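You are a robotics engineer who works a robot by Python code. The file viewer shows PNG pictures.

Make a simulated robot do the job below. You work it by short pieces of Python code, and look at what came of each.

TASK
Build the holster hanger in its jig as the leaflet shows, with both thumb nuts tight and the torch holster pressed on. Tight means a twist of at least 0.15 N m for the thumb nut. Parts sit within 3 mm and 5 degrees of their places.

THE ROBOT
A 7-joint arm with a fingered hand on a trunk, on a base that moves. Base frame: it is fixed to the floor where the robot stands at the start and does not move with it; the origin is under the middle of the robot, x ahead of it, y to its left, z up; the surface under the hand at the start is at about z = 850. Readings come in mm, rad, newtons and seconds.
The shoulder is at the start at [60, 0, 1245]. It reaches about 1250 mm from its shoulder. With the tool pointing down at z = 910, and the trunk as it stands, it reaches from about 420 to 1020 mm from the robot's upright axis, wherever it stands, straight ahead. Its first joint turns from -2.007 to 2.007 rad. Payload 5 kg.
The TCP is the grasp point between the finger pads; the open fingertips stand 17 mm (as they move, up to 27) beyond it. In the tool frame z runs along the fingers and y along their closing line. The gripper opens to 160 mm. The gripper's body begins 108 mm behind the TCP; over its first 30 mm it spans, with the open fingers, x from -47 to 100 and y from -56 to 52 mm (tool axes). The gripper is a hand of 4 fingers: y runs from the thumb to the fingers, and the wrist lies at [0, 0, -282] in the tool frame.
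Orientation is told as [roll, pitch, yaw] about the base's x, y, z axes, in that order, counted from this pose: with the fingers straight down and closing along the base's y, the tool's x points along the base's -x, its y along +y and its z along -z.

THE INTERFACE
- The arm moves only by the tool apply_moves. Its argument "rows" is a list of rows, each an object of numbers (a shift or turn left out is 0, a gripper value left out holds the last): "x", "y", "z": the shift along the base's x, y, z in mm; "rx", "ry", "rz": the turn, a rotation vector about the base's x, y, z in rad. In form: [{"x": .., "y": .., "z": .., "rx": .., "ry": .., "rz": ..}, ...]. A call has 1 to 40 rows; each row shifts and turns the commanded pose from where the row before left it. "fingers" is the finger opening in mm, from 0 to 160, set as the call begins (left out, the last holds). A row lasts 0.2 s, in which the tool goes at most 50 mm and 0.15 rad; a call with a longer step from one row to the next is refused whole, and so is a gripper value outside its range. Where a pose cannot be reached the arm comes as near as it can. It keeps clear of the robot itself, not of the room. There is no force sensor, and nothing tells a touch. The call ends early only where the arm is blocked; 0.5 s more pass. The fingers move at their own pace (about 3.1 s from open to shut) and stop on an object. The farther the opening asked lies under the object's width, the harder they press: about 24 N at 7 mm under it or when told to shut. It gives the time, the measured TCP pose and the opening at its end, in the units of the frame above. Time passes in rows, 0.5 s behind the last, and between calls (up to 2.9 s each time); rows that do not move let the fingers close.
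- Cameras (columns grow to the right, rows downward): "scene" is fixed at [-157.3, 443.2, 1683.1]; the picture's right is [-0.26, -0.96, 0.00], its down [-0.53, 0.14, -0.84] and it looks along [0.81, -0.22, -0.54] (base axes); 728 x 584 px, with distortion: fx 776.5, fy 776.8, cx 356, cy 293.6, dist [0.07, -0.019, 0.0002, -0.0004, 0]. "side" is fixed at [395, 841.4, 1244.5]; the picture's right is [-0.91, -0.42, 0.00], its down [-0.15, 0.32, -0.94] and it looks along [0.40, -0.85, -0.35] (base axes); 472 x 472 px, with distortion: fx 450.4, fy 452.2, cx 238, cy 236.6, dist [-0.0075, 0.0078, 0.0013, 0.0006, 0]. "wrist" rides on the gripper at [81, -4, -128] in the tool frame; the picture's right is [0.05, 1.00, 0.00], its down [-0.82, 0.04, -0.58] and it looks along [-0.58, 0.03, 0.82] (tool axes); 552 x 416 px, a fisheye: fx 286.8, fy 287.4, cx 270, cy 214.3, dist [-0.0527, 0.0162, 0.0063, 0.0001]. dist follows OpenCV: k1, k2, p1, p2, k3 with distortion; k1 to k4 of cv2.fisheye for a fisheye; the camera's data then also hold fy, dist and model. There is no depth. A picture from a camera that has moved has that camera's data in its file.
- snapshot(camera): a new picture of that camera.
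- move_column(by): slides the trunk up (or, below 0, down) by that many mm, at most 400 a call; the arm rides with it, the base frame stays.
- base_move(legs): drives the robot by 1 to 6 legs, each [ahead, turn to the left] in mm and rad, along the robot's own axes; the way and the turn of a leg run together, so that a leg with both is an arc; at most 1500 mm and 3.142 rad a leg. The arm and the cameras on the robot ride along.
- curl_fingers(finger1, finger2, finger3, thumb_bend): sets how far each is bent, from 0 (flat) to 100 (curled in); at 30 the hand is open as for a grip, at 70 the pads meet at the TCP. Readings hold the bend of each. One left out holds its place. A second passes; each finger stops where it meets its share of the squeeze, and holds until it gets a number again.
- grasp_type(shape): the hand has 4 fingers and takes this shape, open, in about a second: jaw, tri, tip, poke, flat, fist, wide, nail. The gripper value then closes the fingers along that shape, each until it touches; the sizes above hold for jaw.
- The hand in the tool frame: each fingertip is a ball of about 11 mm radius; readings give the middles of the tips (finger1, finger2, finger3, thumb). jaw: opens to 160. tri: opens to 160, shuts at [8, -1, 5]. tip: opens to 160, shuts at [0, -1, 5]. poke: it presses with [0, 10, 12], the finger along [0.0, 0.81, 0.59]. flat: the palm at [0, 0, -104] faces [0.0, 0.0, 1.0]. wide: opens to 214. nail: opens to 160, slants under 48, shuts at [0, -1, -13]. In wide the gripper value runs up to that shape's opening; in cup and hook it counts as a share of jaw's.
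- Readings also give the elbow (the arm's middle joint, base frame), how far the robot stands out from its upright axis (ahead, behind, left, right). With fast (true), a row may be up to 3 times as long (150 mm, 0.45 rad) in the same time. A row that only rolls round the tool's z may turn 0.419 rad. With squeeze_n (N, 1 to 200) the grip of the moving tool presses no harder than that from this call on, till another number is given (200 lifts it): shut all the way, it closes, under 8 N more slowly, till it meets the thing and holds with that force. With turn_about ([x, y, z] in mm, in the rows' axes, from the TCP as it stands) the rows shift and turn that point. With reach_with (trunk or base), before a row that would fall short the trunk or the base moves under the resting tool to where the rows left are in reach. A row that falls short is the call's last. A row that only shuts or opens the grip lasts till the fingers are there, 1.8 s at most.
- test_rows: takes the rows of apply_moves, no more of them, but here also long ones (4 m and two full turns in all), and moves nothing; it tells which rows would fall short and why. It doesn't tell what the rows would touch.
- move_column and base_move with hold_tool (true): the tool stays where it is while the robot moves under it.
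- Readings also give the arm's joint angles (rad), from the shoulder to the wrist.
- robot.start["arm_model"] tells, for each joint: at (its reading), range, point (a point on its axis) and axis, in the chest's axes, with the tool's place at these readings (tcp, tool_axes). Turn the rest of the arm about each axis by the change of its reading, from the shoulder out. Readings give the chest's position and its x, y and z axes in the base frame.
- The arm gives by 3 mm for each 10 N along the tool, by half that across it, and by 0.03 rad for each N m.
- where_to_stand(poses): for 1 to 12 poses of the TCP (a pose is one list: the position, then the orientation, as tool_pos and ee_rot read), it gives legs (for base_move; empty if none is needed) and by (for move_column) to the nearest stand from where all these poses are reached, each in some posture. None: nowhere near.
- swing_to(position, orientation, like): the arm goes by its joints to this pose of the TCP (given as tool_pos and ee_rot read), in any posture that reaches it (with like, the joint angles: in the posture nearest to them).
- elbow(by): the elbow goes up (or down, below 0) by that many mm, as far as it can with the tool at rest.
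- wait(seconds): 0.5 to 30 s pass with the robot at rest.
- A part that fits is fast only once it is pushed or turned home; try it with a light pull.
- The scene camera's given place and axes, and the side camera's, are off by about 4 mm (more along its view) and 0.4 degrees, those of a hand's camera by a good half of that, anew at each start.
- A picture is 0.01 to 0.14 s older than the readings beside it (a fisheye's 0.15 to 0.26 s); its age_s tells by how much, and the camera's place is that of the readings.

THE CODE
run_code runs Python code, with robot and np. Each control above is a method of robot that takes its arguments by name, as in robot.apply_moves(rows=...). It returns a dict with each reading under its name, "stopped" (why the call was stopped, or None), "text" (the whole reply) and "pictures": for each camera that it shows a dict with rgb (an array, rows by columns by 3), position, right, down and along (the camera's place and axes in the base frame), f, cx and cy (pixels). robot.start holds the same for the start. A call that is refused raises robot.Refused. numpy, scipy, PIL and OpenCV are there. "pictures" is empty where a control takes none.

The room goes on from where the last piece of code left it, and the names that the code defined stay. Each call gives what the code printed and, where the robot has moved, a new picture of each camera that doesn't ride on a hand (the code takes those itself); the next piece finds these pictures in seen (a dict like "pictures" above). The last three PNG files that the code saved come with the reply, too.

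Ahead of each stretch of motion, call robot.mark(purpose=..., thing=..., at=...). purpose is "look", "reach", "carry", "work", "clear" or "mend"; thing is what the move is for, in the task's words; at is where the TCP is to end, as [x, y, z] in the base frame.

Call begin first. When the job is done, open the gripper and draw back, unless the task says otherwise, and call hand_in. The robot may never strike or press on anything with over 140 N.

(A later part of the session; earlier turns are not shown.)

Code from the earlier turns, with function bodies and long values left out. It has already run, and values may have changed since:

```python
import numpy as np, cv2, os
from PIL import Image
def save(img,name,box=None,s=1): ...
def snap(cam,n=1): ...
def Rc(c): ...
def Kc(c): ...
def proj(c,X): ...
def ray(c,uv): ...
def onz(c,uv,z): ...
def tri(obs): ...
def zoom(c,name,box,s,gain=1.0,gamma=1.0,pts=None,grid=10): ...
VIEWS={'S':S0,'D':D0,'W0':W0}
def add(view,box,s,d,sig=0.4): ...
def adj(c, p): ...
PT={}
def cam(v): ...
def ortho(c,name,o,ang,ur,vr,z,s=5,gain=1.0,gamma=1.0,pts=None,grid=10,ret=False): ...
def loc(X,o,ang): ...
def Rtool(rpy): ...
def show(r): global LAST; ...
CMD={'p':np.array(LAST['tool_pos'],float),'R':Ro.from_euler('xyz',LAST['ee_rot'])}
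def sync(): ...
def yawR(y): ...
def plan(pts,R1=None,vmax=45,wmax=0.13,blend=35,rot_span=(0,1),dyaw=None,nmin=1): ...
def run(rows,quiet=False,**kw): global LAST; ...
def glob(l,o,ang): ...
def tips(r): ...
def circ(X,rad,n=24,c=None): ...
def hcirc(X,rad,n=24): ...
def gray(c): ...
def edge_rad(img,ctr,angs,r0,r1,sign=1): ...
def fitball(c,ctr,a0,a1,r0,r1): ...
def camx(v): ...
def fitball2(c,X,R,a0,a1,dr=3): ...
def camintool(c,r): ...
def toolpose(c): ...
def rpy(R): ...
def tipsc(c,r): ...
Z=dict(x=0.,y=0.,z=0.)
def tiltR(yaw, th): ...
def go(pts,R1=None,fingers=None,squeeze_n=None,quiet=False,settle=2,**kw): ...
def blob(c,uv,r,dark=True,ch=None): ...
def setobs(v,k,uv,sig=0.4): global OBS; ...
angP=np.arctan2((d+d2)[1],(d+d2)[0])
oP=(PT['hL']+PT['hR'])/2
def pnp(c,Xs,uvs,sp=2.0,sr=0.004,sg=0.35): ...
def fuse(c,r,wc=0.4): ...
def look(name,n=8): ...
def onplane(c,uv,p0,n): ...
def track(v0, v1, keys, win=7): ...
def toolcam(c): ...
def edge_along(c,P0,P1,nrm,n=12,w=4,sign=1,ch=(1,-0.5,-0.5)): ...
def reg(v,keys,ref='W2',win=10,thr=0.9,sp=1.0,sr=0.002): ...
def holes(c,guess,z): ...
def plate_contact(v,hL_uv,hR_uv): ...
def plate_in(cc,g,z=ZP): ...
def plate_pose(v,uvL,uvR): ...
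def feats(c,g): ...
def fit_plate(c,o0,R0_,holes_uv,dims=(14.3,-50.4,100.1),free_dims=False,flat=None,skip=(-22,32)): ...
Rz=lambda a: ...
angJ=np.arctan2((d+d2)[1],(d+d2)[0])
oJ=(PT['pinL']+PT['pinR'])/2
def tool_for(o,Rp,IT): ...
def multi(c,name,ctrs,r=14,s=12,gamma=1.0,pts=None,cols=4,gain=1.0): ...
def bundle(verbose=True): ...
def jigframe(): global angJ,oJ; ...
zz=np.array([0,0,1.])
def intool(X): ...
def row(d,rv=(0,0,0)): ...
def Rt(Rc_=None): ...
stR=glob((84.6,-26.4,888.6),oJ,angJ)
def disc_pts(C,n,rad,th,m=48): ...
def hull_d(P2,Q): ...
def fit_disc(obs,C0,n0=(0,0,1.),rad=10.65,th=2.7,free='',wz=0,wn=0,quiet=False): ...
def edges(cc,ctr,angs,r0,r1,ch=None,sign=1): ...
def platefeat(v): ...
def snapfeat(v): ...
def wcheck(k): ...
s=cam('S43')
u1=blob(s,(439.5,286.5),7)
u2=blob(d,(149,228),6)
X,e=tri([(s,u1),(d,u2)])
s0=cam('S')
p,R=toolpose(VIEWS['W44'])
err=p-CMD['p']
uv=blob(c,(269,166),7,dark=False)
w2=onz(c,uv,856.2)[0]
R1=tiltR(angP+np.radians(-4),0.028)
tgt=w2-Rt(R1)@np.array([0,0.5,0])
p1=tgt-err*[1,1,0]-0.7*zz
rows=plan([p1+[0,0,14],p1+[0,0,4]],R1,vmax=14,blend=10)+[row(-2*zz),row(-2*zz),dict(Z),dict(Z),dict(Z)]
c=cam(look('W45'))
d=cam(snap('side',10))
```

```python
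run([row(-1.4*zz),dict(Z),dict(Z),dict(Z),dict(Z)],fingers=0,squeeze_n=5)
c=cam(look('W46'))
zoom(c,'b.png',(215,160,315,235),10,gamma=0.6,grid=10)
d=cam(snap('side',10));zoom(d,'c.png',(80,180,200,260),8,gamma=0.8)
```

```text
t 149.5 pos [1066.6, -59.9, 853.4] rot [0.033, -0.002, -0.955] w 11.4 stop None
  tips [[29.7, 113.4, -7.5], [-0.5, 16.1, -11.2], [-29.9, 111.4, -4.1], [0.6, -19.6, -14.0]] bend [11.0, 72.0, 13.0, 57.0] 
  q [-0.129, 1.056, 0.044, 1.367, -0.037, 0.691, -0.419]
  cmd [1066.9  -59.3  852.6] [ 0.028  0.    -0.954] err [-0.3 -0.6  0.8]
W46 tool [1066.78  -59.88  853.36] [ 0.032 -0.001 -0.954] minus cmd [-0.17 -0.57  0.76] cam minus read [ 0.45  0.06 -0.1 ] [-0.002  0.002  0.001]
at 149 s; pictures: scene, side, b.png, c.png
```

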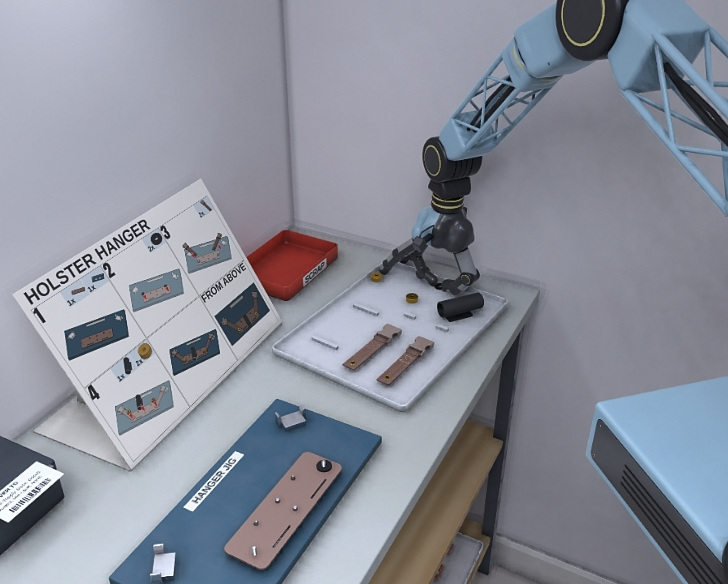

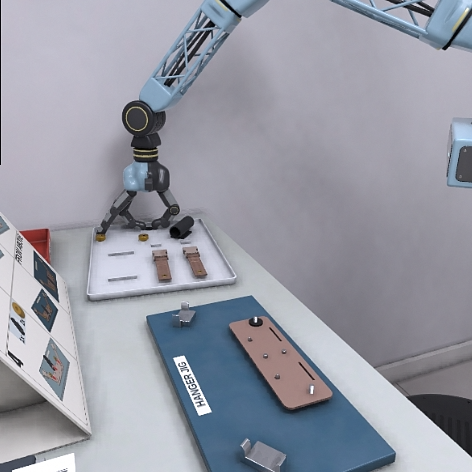

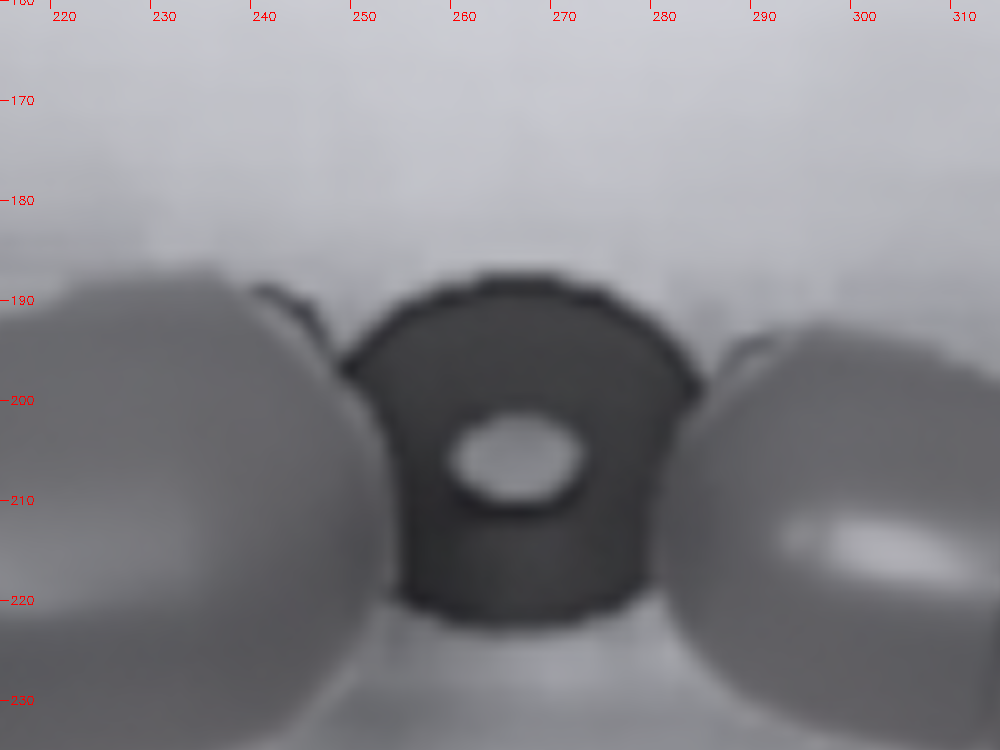

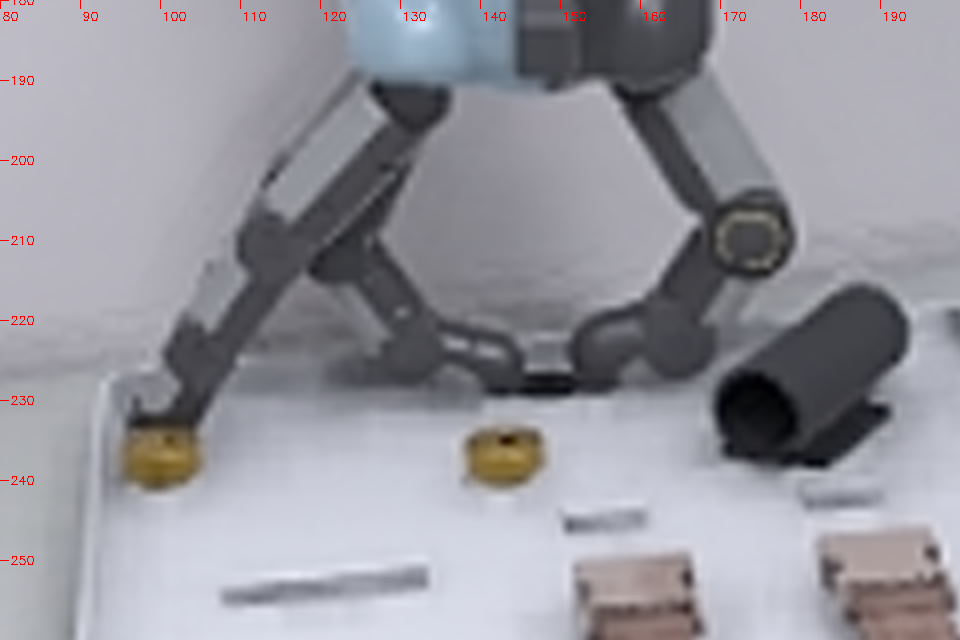

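```python
stL2,e=tri([(cam('D34'),(311.5,384.2)),(cam('S34'),(253.4,547.0))]);print(loc(stL2,oJ,angJ),e)
wt=onz(toolcam(VIEWS['W46']),blob(cam('W46'),(266.7,205.6),9,dark=False),-1.6)[0];print(wt)
R1=tiltR(angP+np.radians(-4),0.03)
stL=glob((-86.6,-25.2,888.6),oJ,angJ)
p1=stL+3.2*zz-Rt(R1)@(wt*[1,1,0])
robot.mark(purpose='carry',thing='washer',at=[float(p1[0]),float(p1[1]),877.5])
rows=[row(4*zz),row(8*zz),row(8*zz),row(8*zz)]
p0=CMD['p'].copy();CMD['p']=p0+28*zz
rows+=plan([CMD['p']+[-5,4,50],p1+[10,-8,45],p1+[0,0,10]],R1,blend=50);CMD['p']=p0
rows+=[row(-5*zz),row(-3*zz),row(-2*zz)]+[dict(Z)]*3
print(len(rows));run(rows)
def wcheck2(k,st):
    c=cam(look('W'+k));VIEWS['D'+k]=snap('side',16);VIEWS['S'+k]=snap('scene',16);d=cam('D'+k);s=cam('S'+k)
    zoom(c,'b.png',(235,165,305,235),12,gamma=0.8,gain=1.3,grid=5)
    u=proj(d,st)[0];zoom(d,'c.png',(u[0]-18,u[1]-16,u[0]+18,u[1]+14),22,gamma=0.7,gain=1.3,grid=5,pts=[u])
    u=proj(s,st)[0];zoom(s,'a.png',(u[0]-18,u[1]-16,u[0]+18,u[1]+14),22,gamma=0.7,gain=1.3,grid=5,pts=[u])
    return c,d,s
c,d,s=wcheck2('47',stL2)
```

```text
[-86.056 -24.72  888.571] [array([-0.16, -0.21]), array([-0.03,  0.19])]
[-2.621 -1.128 -1.6  ]
30
t 155.6 pos [502.1, 400.8, 892.4] rot [0.034, -0.002, -0.955] w 11.3 stop None
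  tips [[29.9, 99.5, 2.2], [-0.5, 16.1, -11.2], [-30.3, 99.5, 1.3], [0.6, -19.6, -14.0]] bend [23.0, 72.0, 22.0, 57.0] 
  q [-1.251, 0.794, -0.061, 1.874, 0.059, 0.447, 0.56]
  cmd [503.1 399.9 891.8] [ 0.03   0.    -0.954] err [-1.   0.9  0.6]
W47 tool [501.67 400.65 892.35] [ 0.033 -0.001 -0.954] minus cmd [-1.44  0.79  0.52] cam minus read [-1.08 -0.37 -0.12] [-0.002  0.002  0.003]
at 156 s; pictures: scene, side, b.png, c.png, a.png
```

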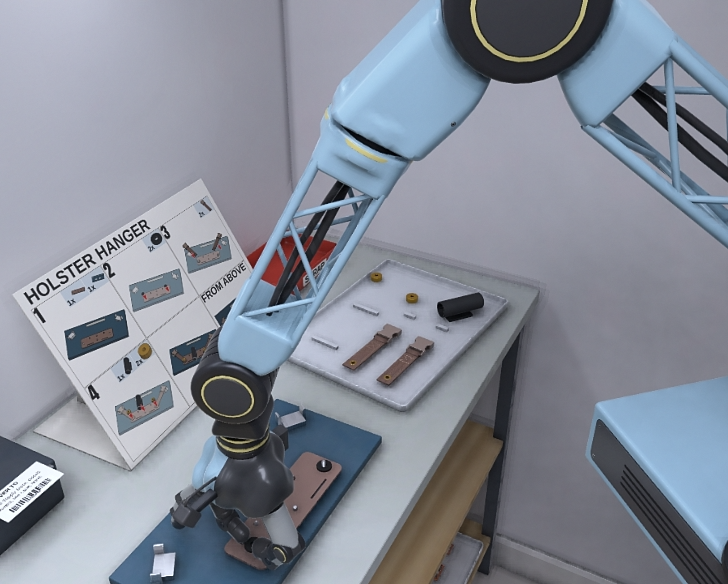

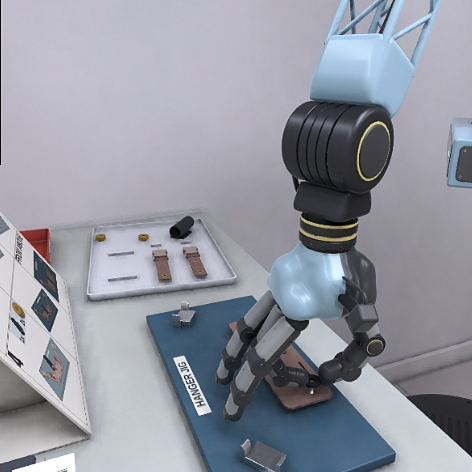

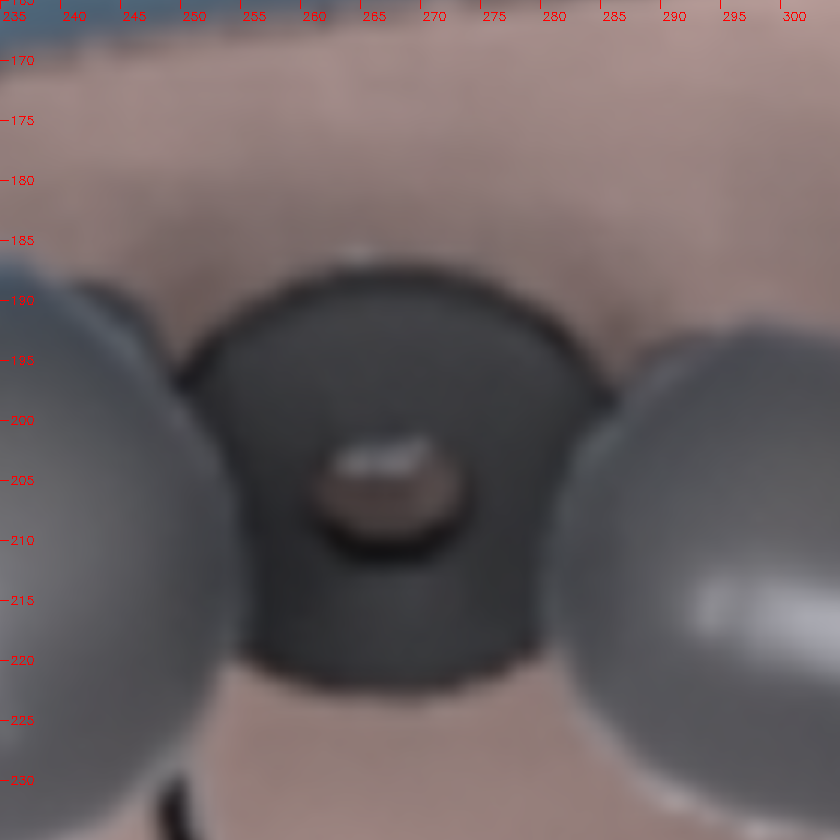

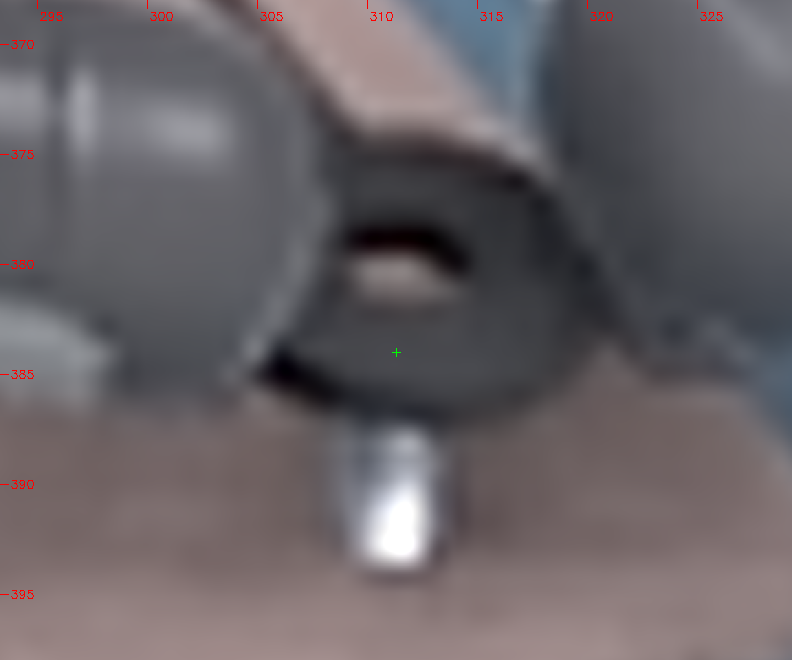

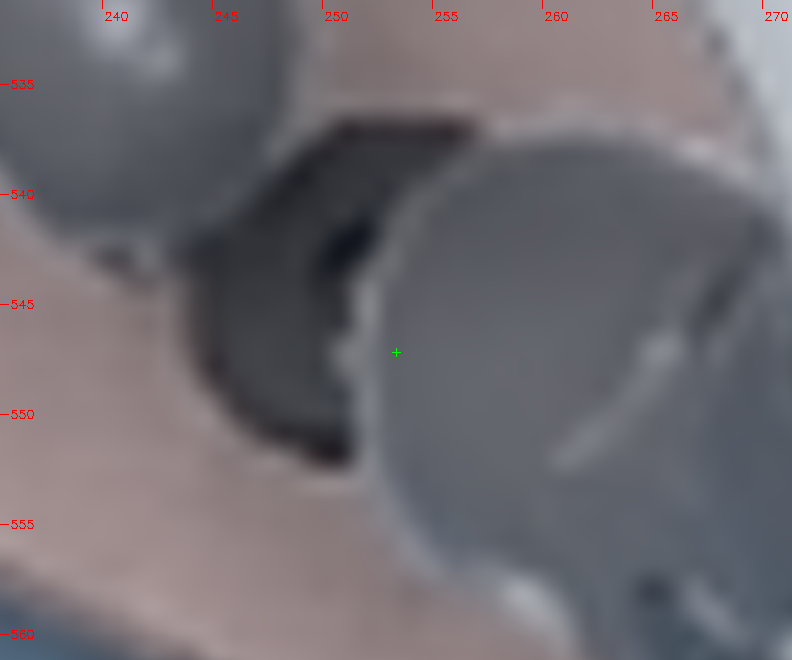

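```python
p,R=toolpose(VIEWS['W47'])
top=onz(c,(266.2,204.6),888.6)[0]+3.0*R[:,0];bas=onz(c,(265.3,185.3),876.4)[0]-3.0*R[:,0]
Qw=np.r_[edges(c,(267.2,205.3),np.arange(-140,-38,6),14,23),edges(c,(267.2,205.3),np.arange(55,126,6),14,23)]
Cw,nw,r_,_=fit_disc([(c,Qw)],p+R@[-2.6,-1,-1.6],(0,0,1),wz=5,wn=5,free='r');print('washer in tool',(Cw-p)@R,nw)
print('wrist: washer-top',(Cw-top)@R,'washer-base',(Cw-bas)@R)
Qd=edges(d,(311.8,380.5),np.r_[np.arange(10,70,8),np.arange(115,140,8),np.arange(255,320,8)],4,10)
Qs=edges(s,(252.5,544.5),np.r_[np.arange(100,175,8),np.arange(235,300,8)],5,11)
C,n,r_,_=fit_disc([(d,Qd),(s,Qs)],Cw,(0,0,1),rad=10.9,wn=10)
print('fixed: washer-stud',(C-stL2)@R,n)
zoom(d,'c.png',(295,368,330,398),20,gamma=0.7,gain=1.5,grid=5,pts=np.r_[Qd,proj(d,C)])
zoom(s,'a.png',(236,530,271,560),20,gamma=0.7,gain=1.5,grid=5,pts=np.r_[Qs,proj(s,C)])
```

```text
disc rms px 0.12 r 10.86 t 2.7
washer in tool [-2.525 -0.759 -1.592] [ 0.005 -0.001  1.   ]
wrist: washer-top [-0.146  0.591 -5.308] washer-base [  0.46    1.526 -17.48 ]
disc rms px 0.19 r 10.9 t 2.7
fixed: washer-stud [ 0.402  0.392 -5.39 ] [-0.007  0.016  1.   ]
at 156 s; pictures: c.png, a.png
```

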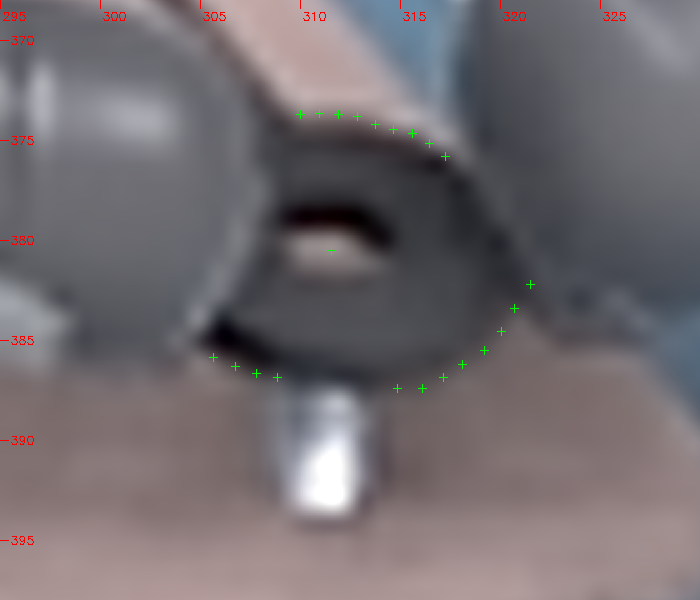

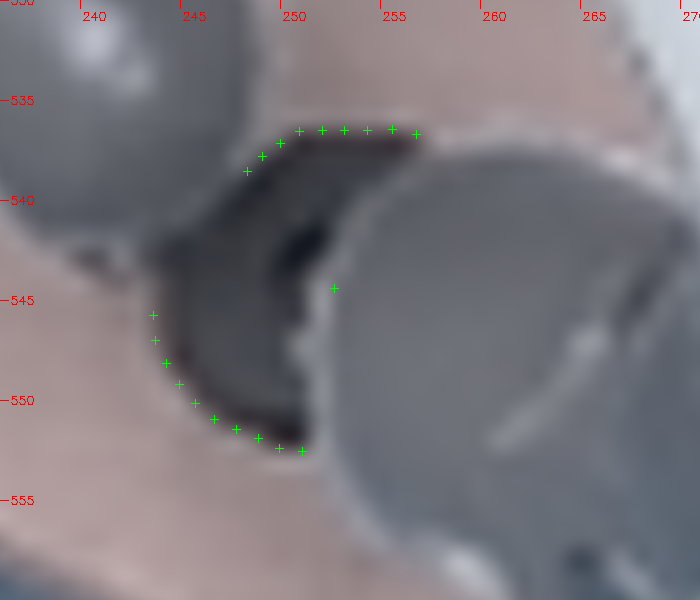

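```python
xT,yT=Rt()[:,0]*[1,1,0],Rt()[:,1]*[1,1,0]
run([row(-0.25*xT-0.5*yT-1.6*zz),row(-1.6*zz),row(-1.4*zz),row(-1.0*zz),dict(Z),dict(Z),dict(Z)])
c,d,s=wcheck2('48',stL2)
```

```text
t 157.1 pos [502.4, 398.6, 887.0] rot [0.034, -0.002, -0.955] w 11.3 stop None
  tips [[29.9, 99.5, 2.2], [-0.5, 16.1, -11.2], [-30.3, 99.5, 1.3], [0.0, -19.9, -13.2]] bend [23.0, 72.0, 22.0, 57.0] 
  q [-1.253, 0.805, -0.061, 1.874, 0.059, 0.436, 0.562]
  cmd [502.8 399.4 886.2] [ 0.03   0.    -0.954] err [-0.4 -0.8  0.8]
W48 tool [502.02 399.16 886.53] [ 0.034 -0.    -0.954] minus cmd [-0.82 -0.22  0.29] cam minus read [-0.95  1.39 -1.18] [-0.     0.003  0.002]
at 157 s; pictures: scene, side, b.png, c.png, a.png
```

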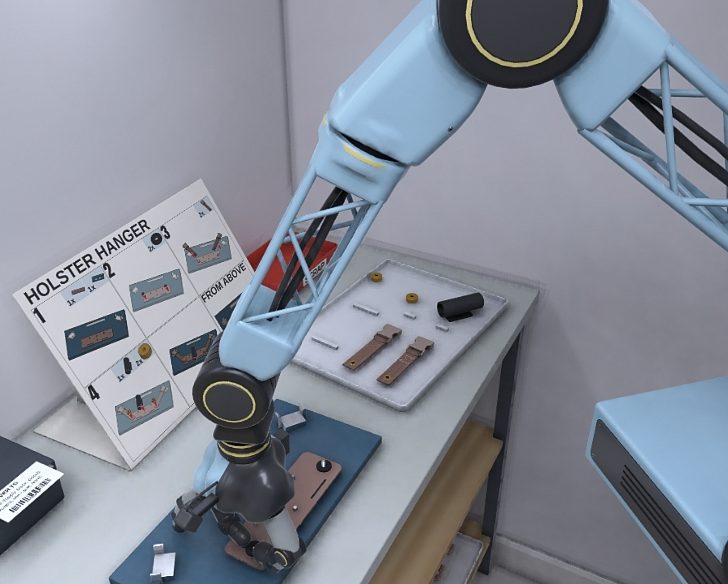

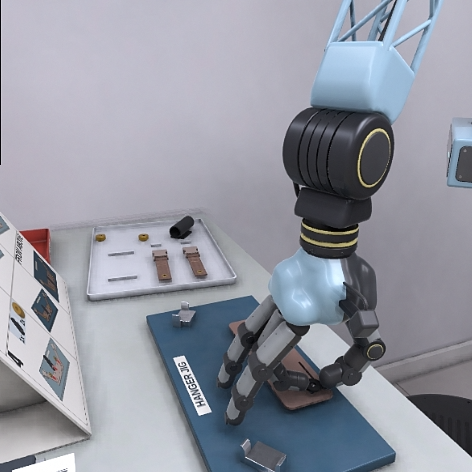

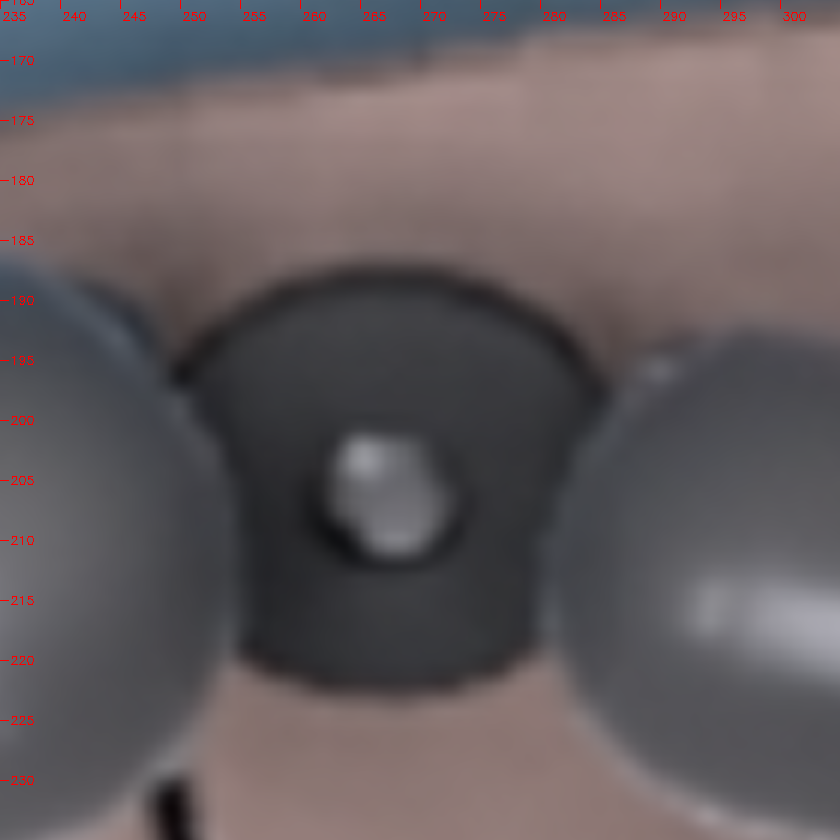

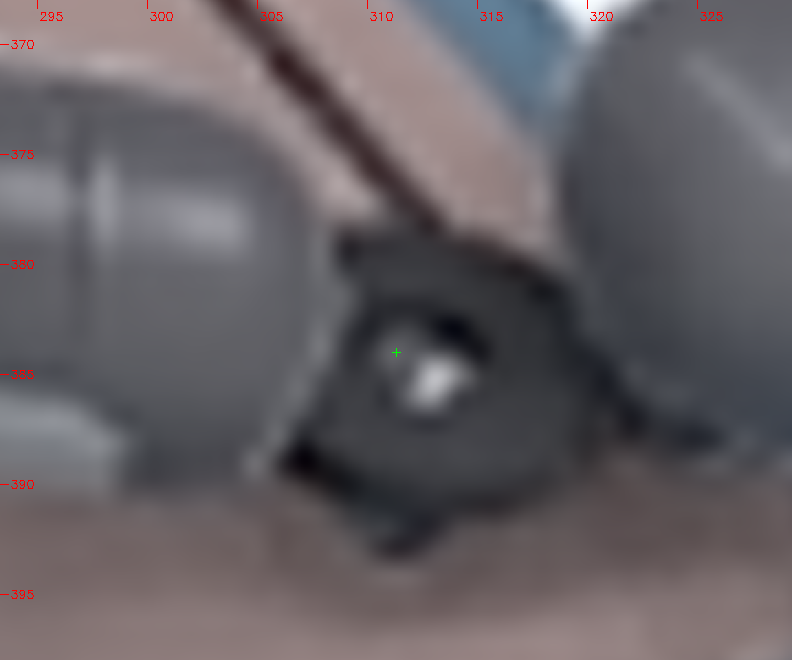

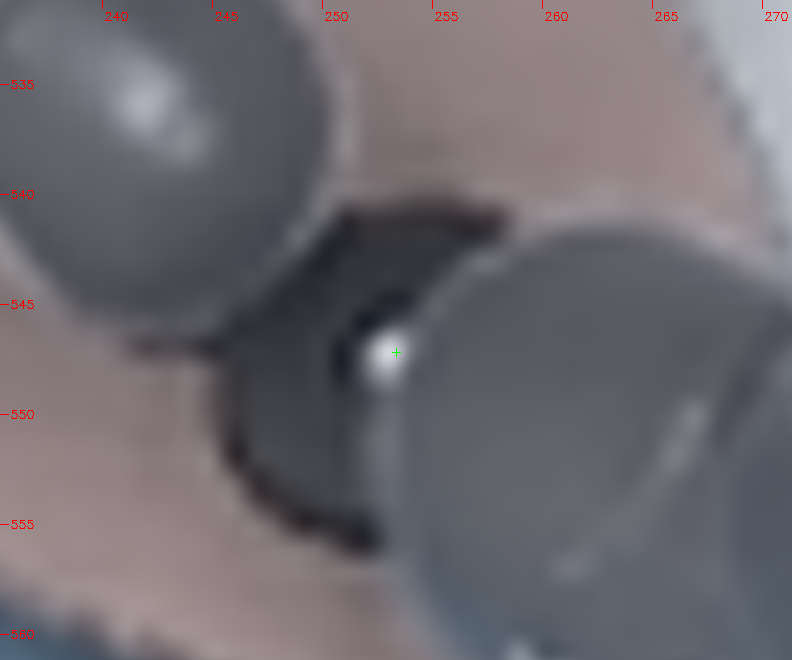

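```python
run([row(-2.5*zz),row(-3*zz),row(-2.0*zz),row(-0.5*zz)])
robot.mark(purpose='clear',thing='washer',at=list(map(float,CMD['p']+45*zz)))
run([dict(Z),dict(Z),row(2*zz),row(8*zz),row(15*zz),row(20*zz)],fingers=26)
zoom(cam('W32'),'a.png',(260,225,400,350),7,gamma=0.9)
zoom(cam('W31'),'b.png',(260,225,400,330),7,gamma=0.9)
d=cam(snap('side',10));u=proj(d,stL2)[0];zoom(d,'c.png',(u[0]-30,u[1]-20,u[0]+30,u[1]+24),14,gamma=0.7,gain=1.3,grid=5)
```

```text
t 158.1 pos [503.5, 399.1, 878.9] rot [0.034, -0.002, -0.955] w 10.9 stop None
  tips [[29.9, 99.5, 2.2], [-0.5, 16.1, -11.2], [-30.3, 99.5, 1.3], [0.0, -19.9, -13.2]] bend [23.0, 72.0, 22.0, 57.0] 
  q [-1.25, 0.817, -0.059, 1.871, 0.059, 0.428, 0.56]
  cmd [502.8 399.4 878.2] [ 0.03   0.    -0.954] err [ 0.7 -0.3  0.7]
t 160.8 pos [502.6, 398.7, 924.2] rot [0.034, 0.003, -0.955] w 25.1 stop None
  tips [[30.1, 122.4, -14.2], [0.2, 23.3, -11.1], [-30.4, 124.9, -14.2], [-0.4, -26.2, -12.9]] bend [2.0, 69.0, 1.0, 54.0] 
  q [-1.255, 0.738, -0.065, 1.887, 0.054, 0.489, 0.564]
  cmd [502.8 399.4 923.2] [ 0.03   0.    -0.954] err [-0.2 -0.7  1. ]
at 161 s; pictures: scene, side, a.png, b.png, c.png
```

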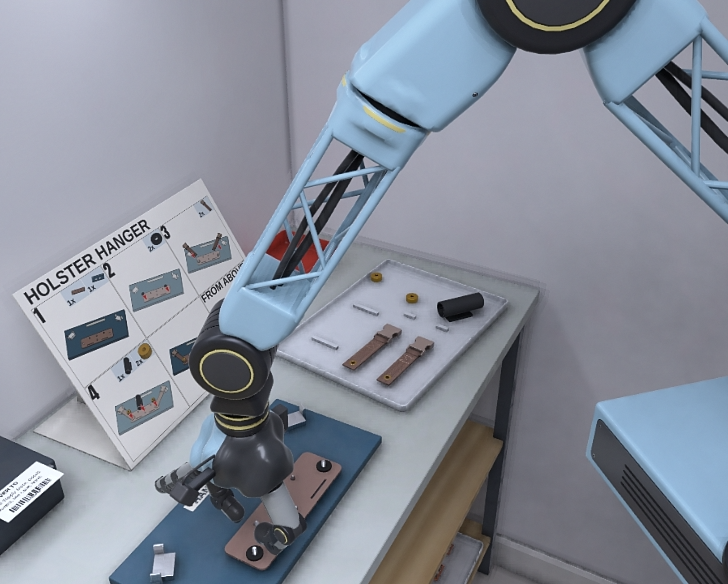

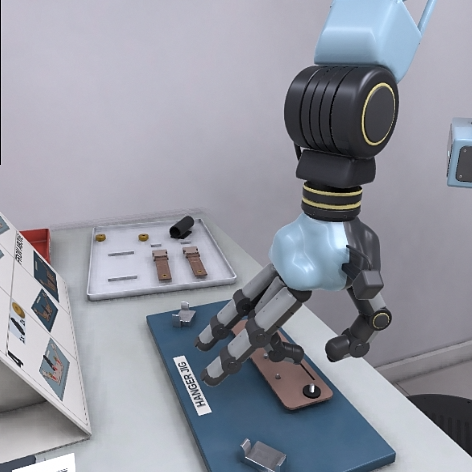

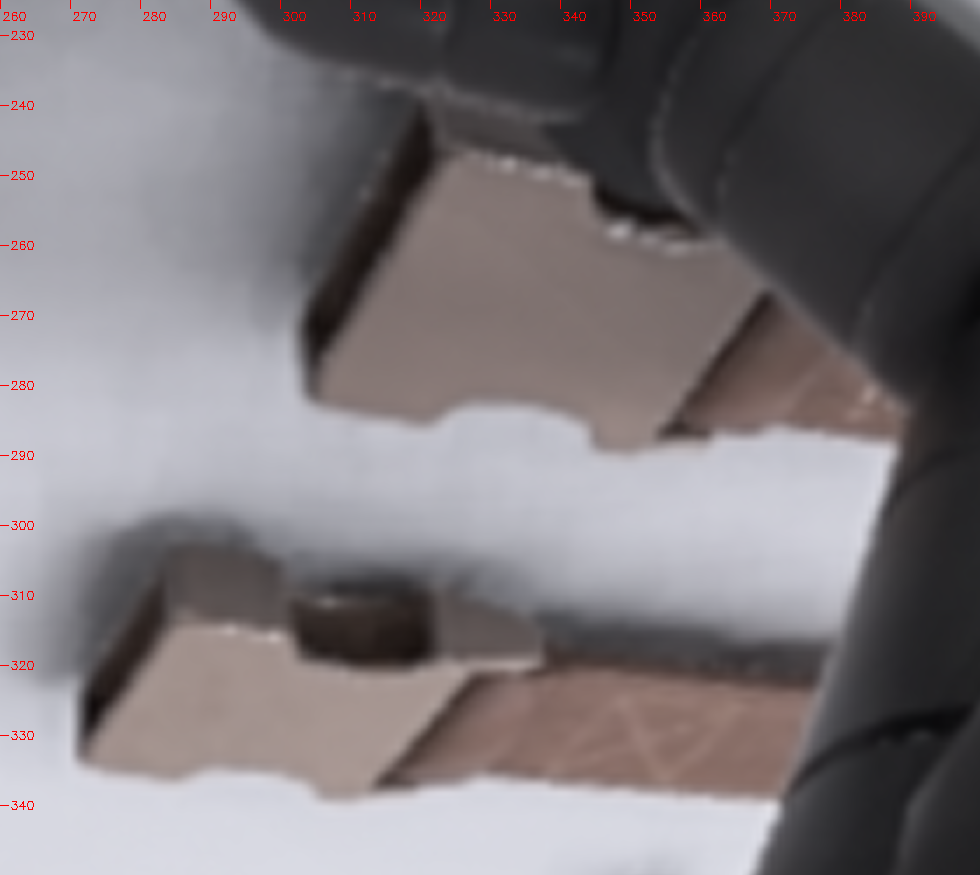

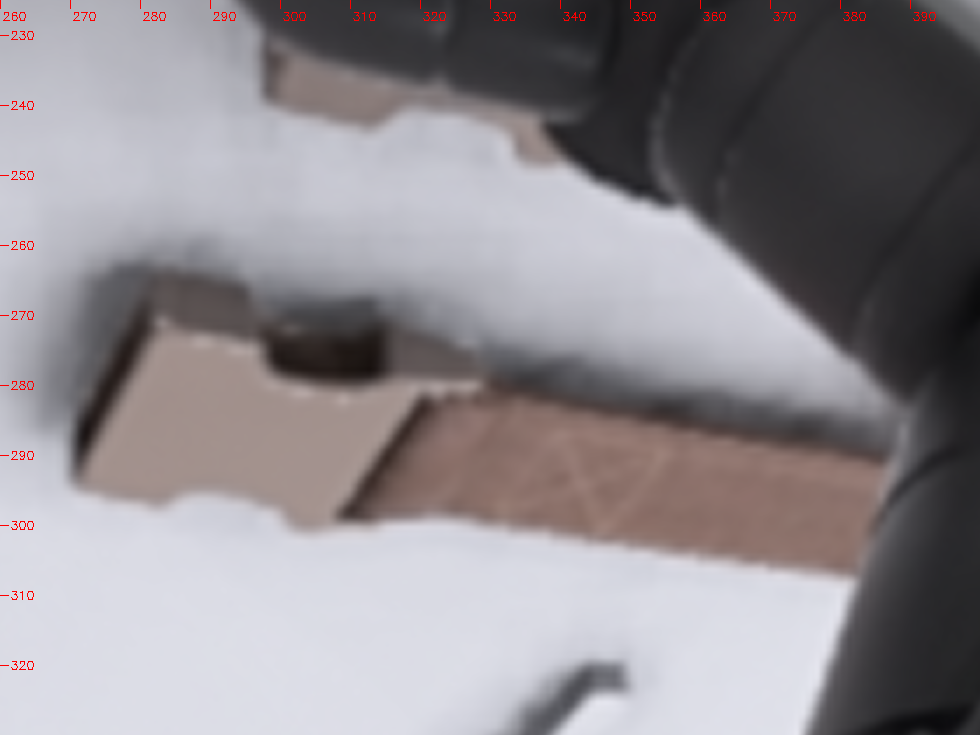

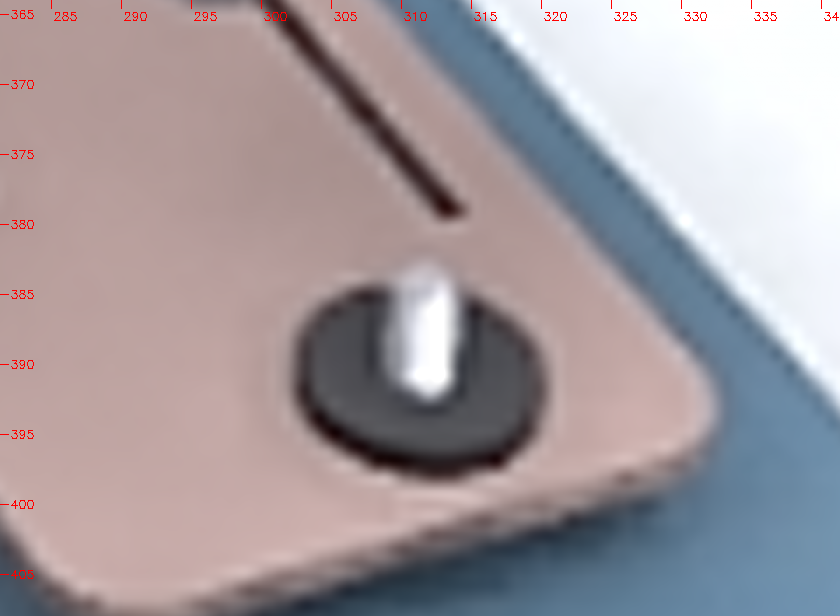

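```python
F={'rear near top':[(283.5,313.3),(282,270.3)],'rear far top':[(271.5,334),(270.7,294.5)],'front far':[(313.5,337.8),(308.5,299.3)],'ear':[(337.5,320.7),(329,280.3)],'rear near bot':[(284,303),(282,263.5)],'notch a':[(301.8,316.3),(297.8,274.5)],'notch b':[(321.8,319),(315,279)],'notch b bot':[(321.5,309),(314.5,271.3)]}
for k,(a,b) in F.items():
    X,e=tri([(cam('W32'),a),(cam('W31'),b)]);print(k,loc(X,oP,angP).round(1),np.abs(e).max(),loc(onz(cam('W32'),a,868 if 'bot' not in k else 855)[0],oP,angP).round(1))
aR=angJ+np.radians(55);aL=angJ+np.radians(125)
ims=[ortho(cam(v),None,stR,aR,(85,140),(-30,30),874.5,s=8,ret=True) for v in ['W35','W43','W30']]
Image.fromarray(np.hstack(ims)).save('a.png')
ims=[ortho(cam(v),None,stL,aL,(85,140),(-30,30),874.5,s=8,ret=True) for v in ['W47','S34','D34']]
Image.fromarray(np.hstack(ims)).save('b.png')
zoom(cam('W47'),'c.png',(0,0,552,416),2,gamma=0.8,grid=50)
```

```text
rear near top [  41.4 -126.3  875.8] 0.8 [  38.  -115.5  868. ]
rear far top [ 38.6 -90.  871.3] 0.25 [ 37.1 -84.6 868. ]
front far [  4.4 -92.6 871.3] 0.32 [  1.9 -87.1 868. ]
ear [  -0.8 -123.2  873.5] 0.28 [  -5.5 -115.6  868. ]
rear near bot [  39.  -121.1  862.8] 0.5 [  35.6 -111.1  855. ]
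notch a [  26.9 -122.9  873.5] 0.62 [  23.9 -115.3  868. ]
notch b [   9.3 -118.4  870.2] 0.22 [   7.8 -115.4  868. ]
notch b bot [   7.8 -117.1  859.8] 0.05 [   4.4 -111.   855. ]
at 161 s; pictures: a.png, b.png, c.png
```

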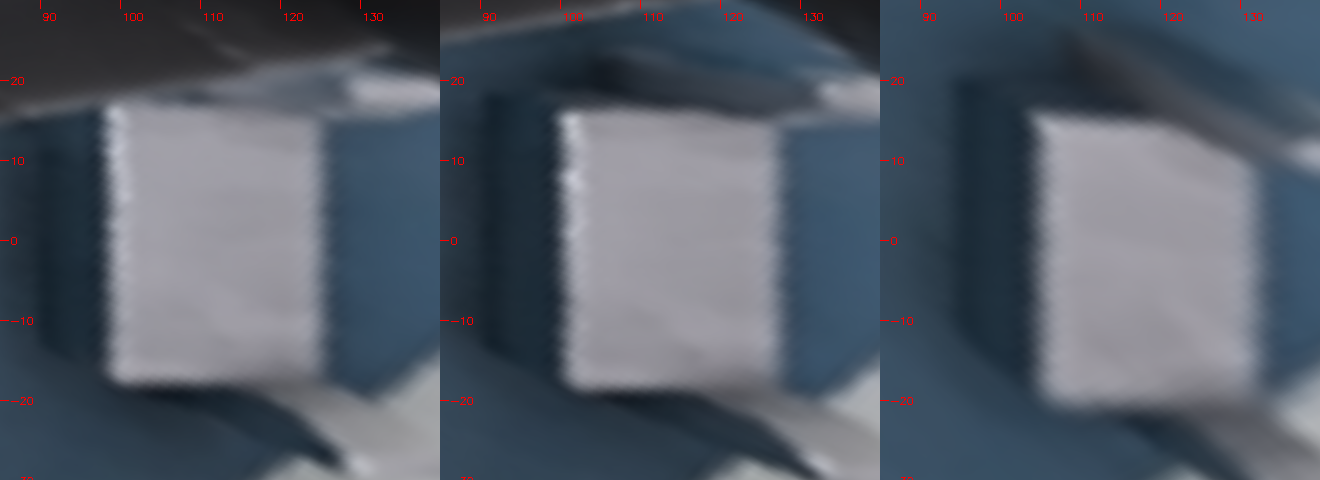

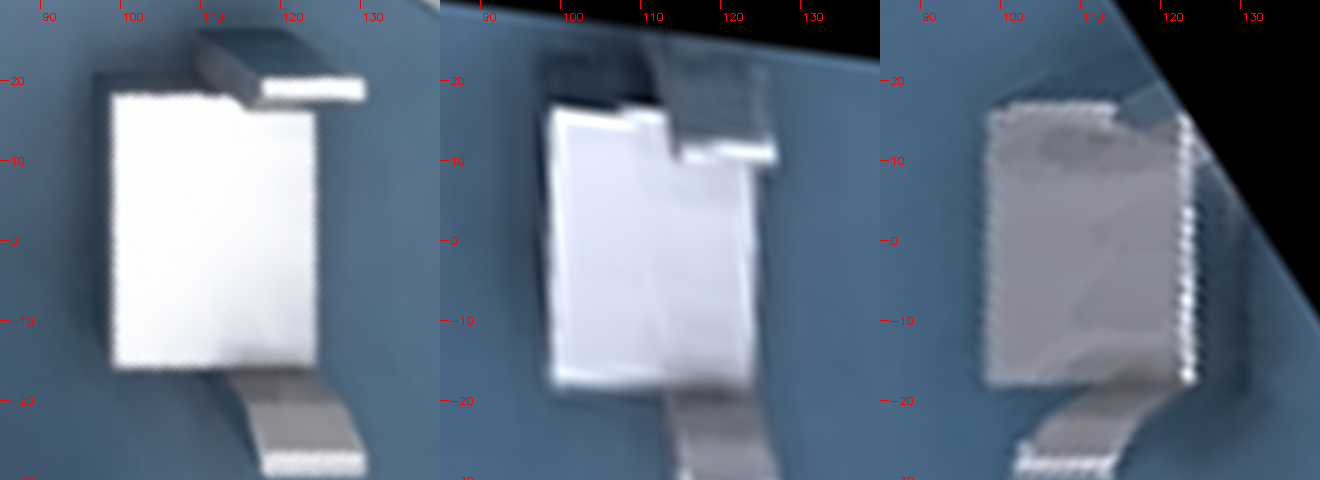

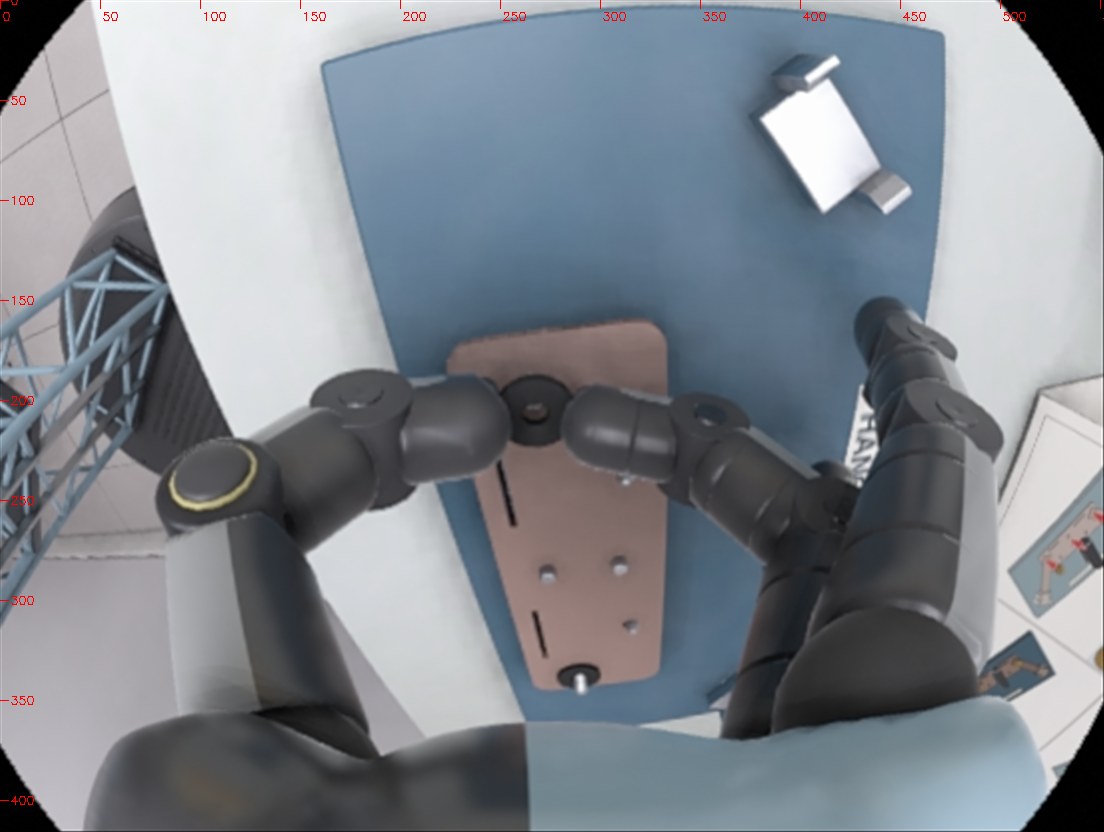

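```python
s=cam(snap('scene',10));d=cam(snap('side',10))
e2=onz(s,blob(s,proj(s,PT['e2'])[0],3.5),863.5)[0];print(loc(e2,oP,angP))
g2=e2+96*np.array([np.cos(angP),np.sin(angP),0]);g2[2]=874
R1=tiltR(angP,0.02)
p1=g2-Rt(R1)@np.array([0,-1,0])+32*zz
robot.mark(purpose='reach',thing='strap',at=list(map(float,g2)))
r=robot.grasp_type(shape='tip');show(r)
go([CMD['p']+[30,-25,25],p1+[-35,35,40],p1],R1,fingers=46,squeeze_n=12,settle=3,blend=50,vmax=42)
c=cam(look('W49'))
zoom(c,'a.png',(0,0,552,416),2,gamma=0.8,pts=proj(c,[e2]),grid=50)
ortho(c,'b.png',oP,angP,(-130,70),(-240,-70),863,s=5,grid=10)
```

```text
[ -86.641 -166.433  863.5  ]
t 161.7 pos [502.0, 399.1, 923.7] rot [0.034, 0.001, -0.955] w 159.7 stop None
  tips [[30.1, 122.4, -14.2], [0.6, 89.2, 7.0], [-30.4, 124.9, -14.2], [0.2, -89.2, 6.7]] bend [2.0, 31.0, 1.0, 31.0] 
  q [-1.255, 0.742, -0.066, 1.883, 0.054, 0.49, 0.564]
t 165.6 pos [870.6, 55.3, 907.8] rot [0.023, -0.004, -0.883] w 45.7 stop None
  tips [[30.4, 123.4, -12.9], [0.2, 33.1, 7.0], [-30.4, 124.9, -14.2], [-0.6, -35.3, 4.4]] bend [2.0, 59.0, 1.0, 59.0] 
  q [-0.358, 0.771, 0.04, 1.868, -0.054, 0.48, -0.234]
  cmd [872.4  53.6 906. ] [ 0.02   0.    -0.884] err [-1.8  1.7  1.8]
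W49 tool [870.91  54.97 908.08] [ 0.022 -0.003 -0.882] minus cmd [-1.49  1.42  2.06] cam minus read [ 0.79 -0.83  0.71] [-0.001  0.002  0.001]
at 166 s; pictures: scene, side, a.png, b.png
```

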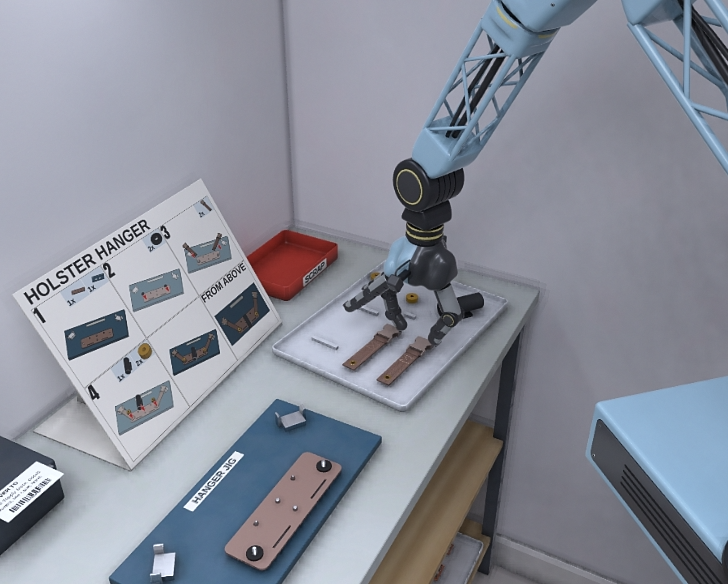

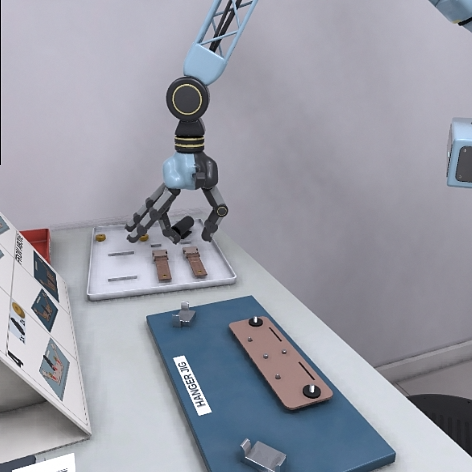

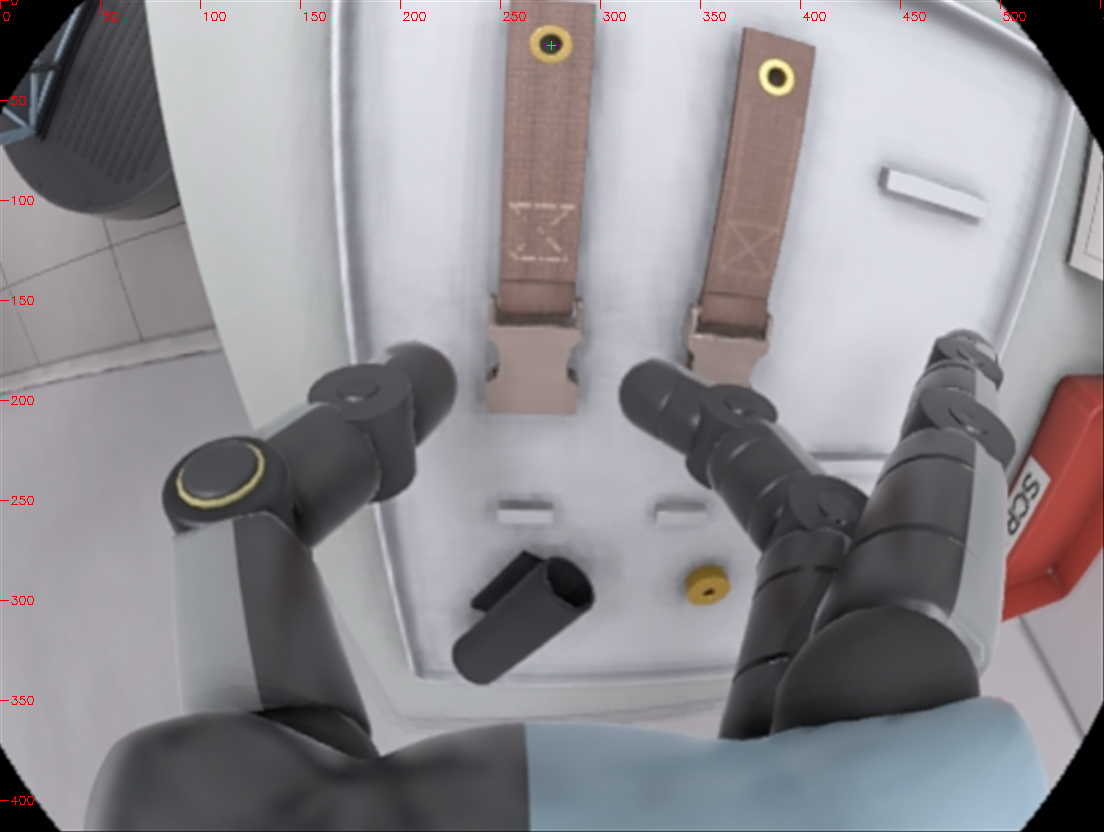

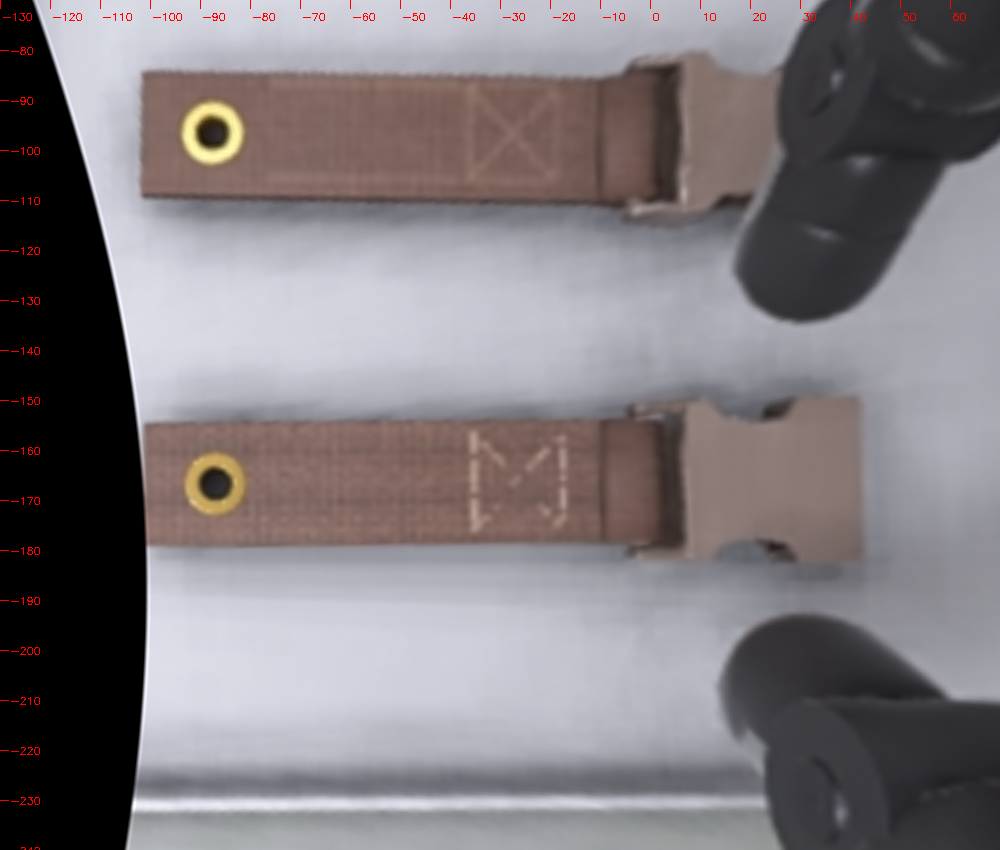

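```python
p,R=toolpose(VIEWS['W49']);err=p-CMD['p']
g2=glob((8.0,-165.9,874.6),oP,angP)
R1=tiltR(angP+0.004,0.02)
tgt=g2-Rt(R1)@np.array([0,-1,0]);tgt[2]=874.6
p1=tgt-err*[0.7,0.7,0.5]
rows=plan([p1+[0,0,14],p1+[0,0,4]],R1,vmax=14,blend=10)+[row(-2.5*zz),row(-1.5*zz),dict(Z),dict(Z),dict(Z)]
run(rows)
c=cam(look('W50'))
zoom(c,'a.png',(170,0,370,260),4,gamma=0.8,grid=20)
d=cam(snap('side',10));zoom(d,'c.png',(140,210,240,290),9,gamma=0.8)
ortho(c,'b.png',oP,angP,(-110,50),(-210,-125),868,s=6,grid=10)
```

```text
t 167.5 pos [872.6, 53.1, 874.2] rot [0.023, -0.004, -0.883] w 45.7 stop None
  tips [[30.0, 122.4, -13.4], [0.2, 33.1, 7.0], [-30.4, 124.9, -14.2], [-0.6, -35.3, 4.4]] bend [3.0, 59.0, 1.0, 59.0] 
  q [-0.358, 0.831, 0.038, 1.854, -0.058, 0.435, -0.232]
  cmd [873.   54.  873.6] [ 0.02  0.   -0.88] err [-0.4 -0.9  0.6]
W50 tool [872.44  53.33 874.3 ] [ 0.022 -0.003 -0.883] minus cmd [-0.55 -0.62  0.73] cam minus read [-0.41  0.58  0.25] [-0.002  0.001  0.001]
at 168 s; pictures: scene, side, a.png, c.png, b.png
```

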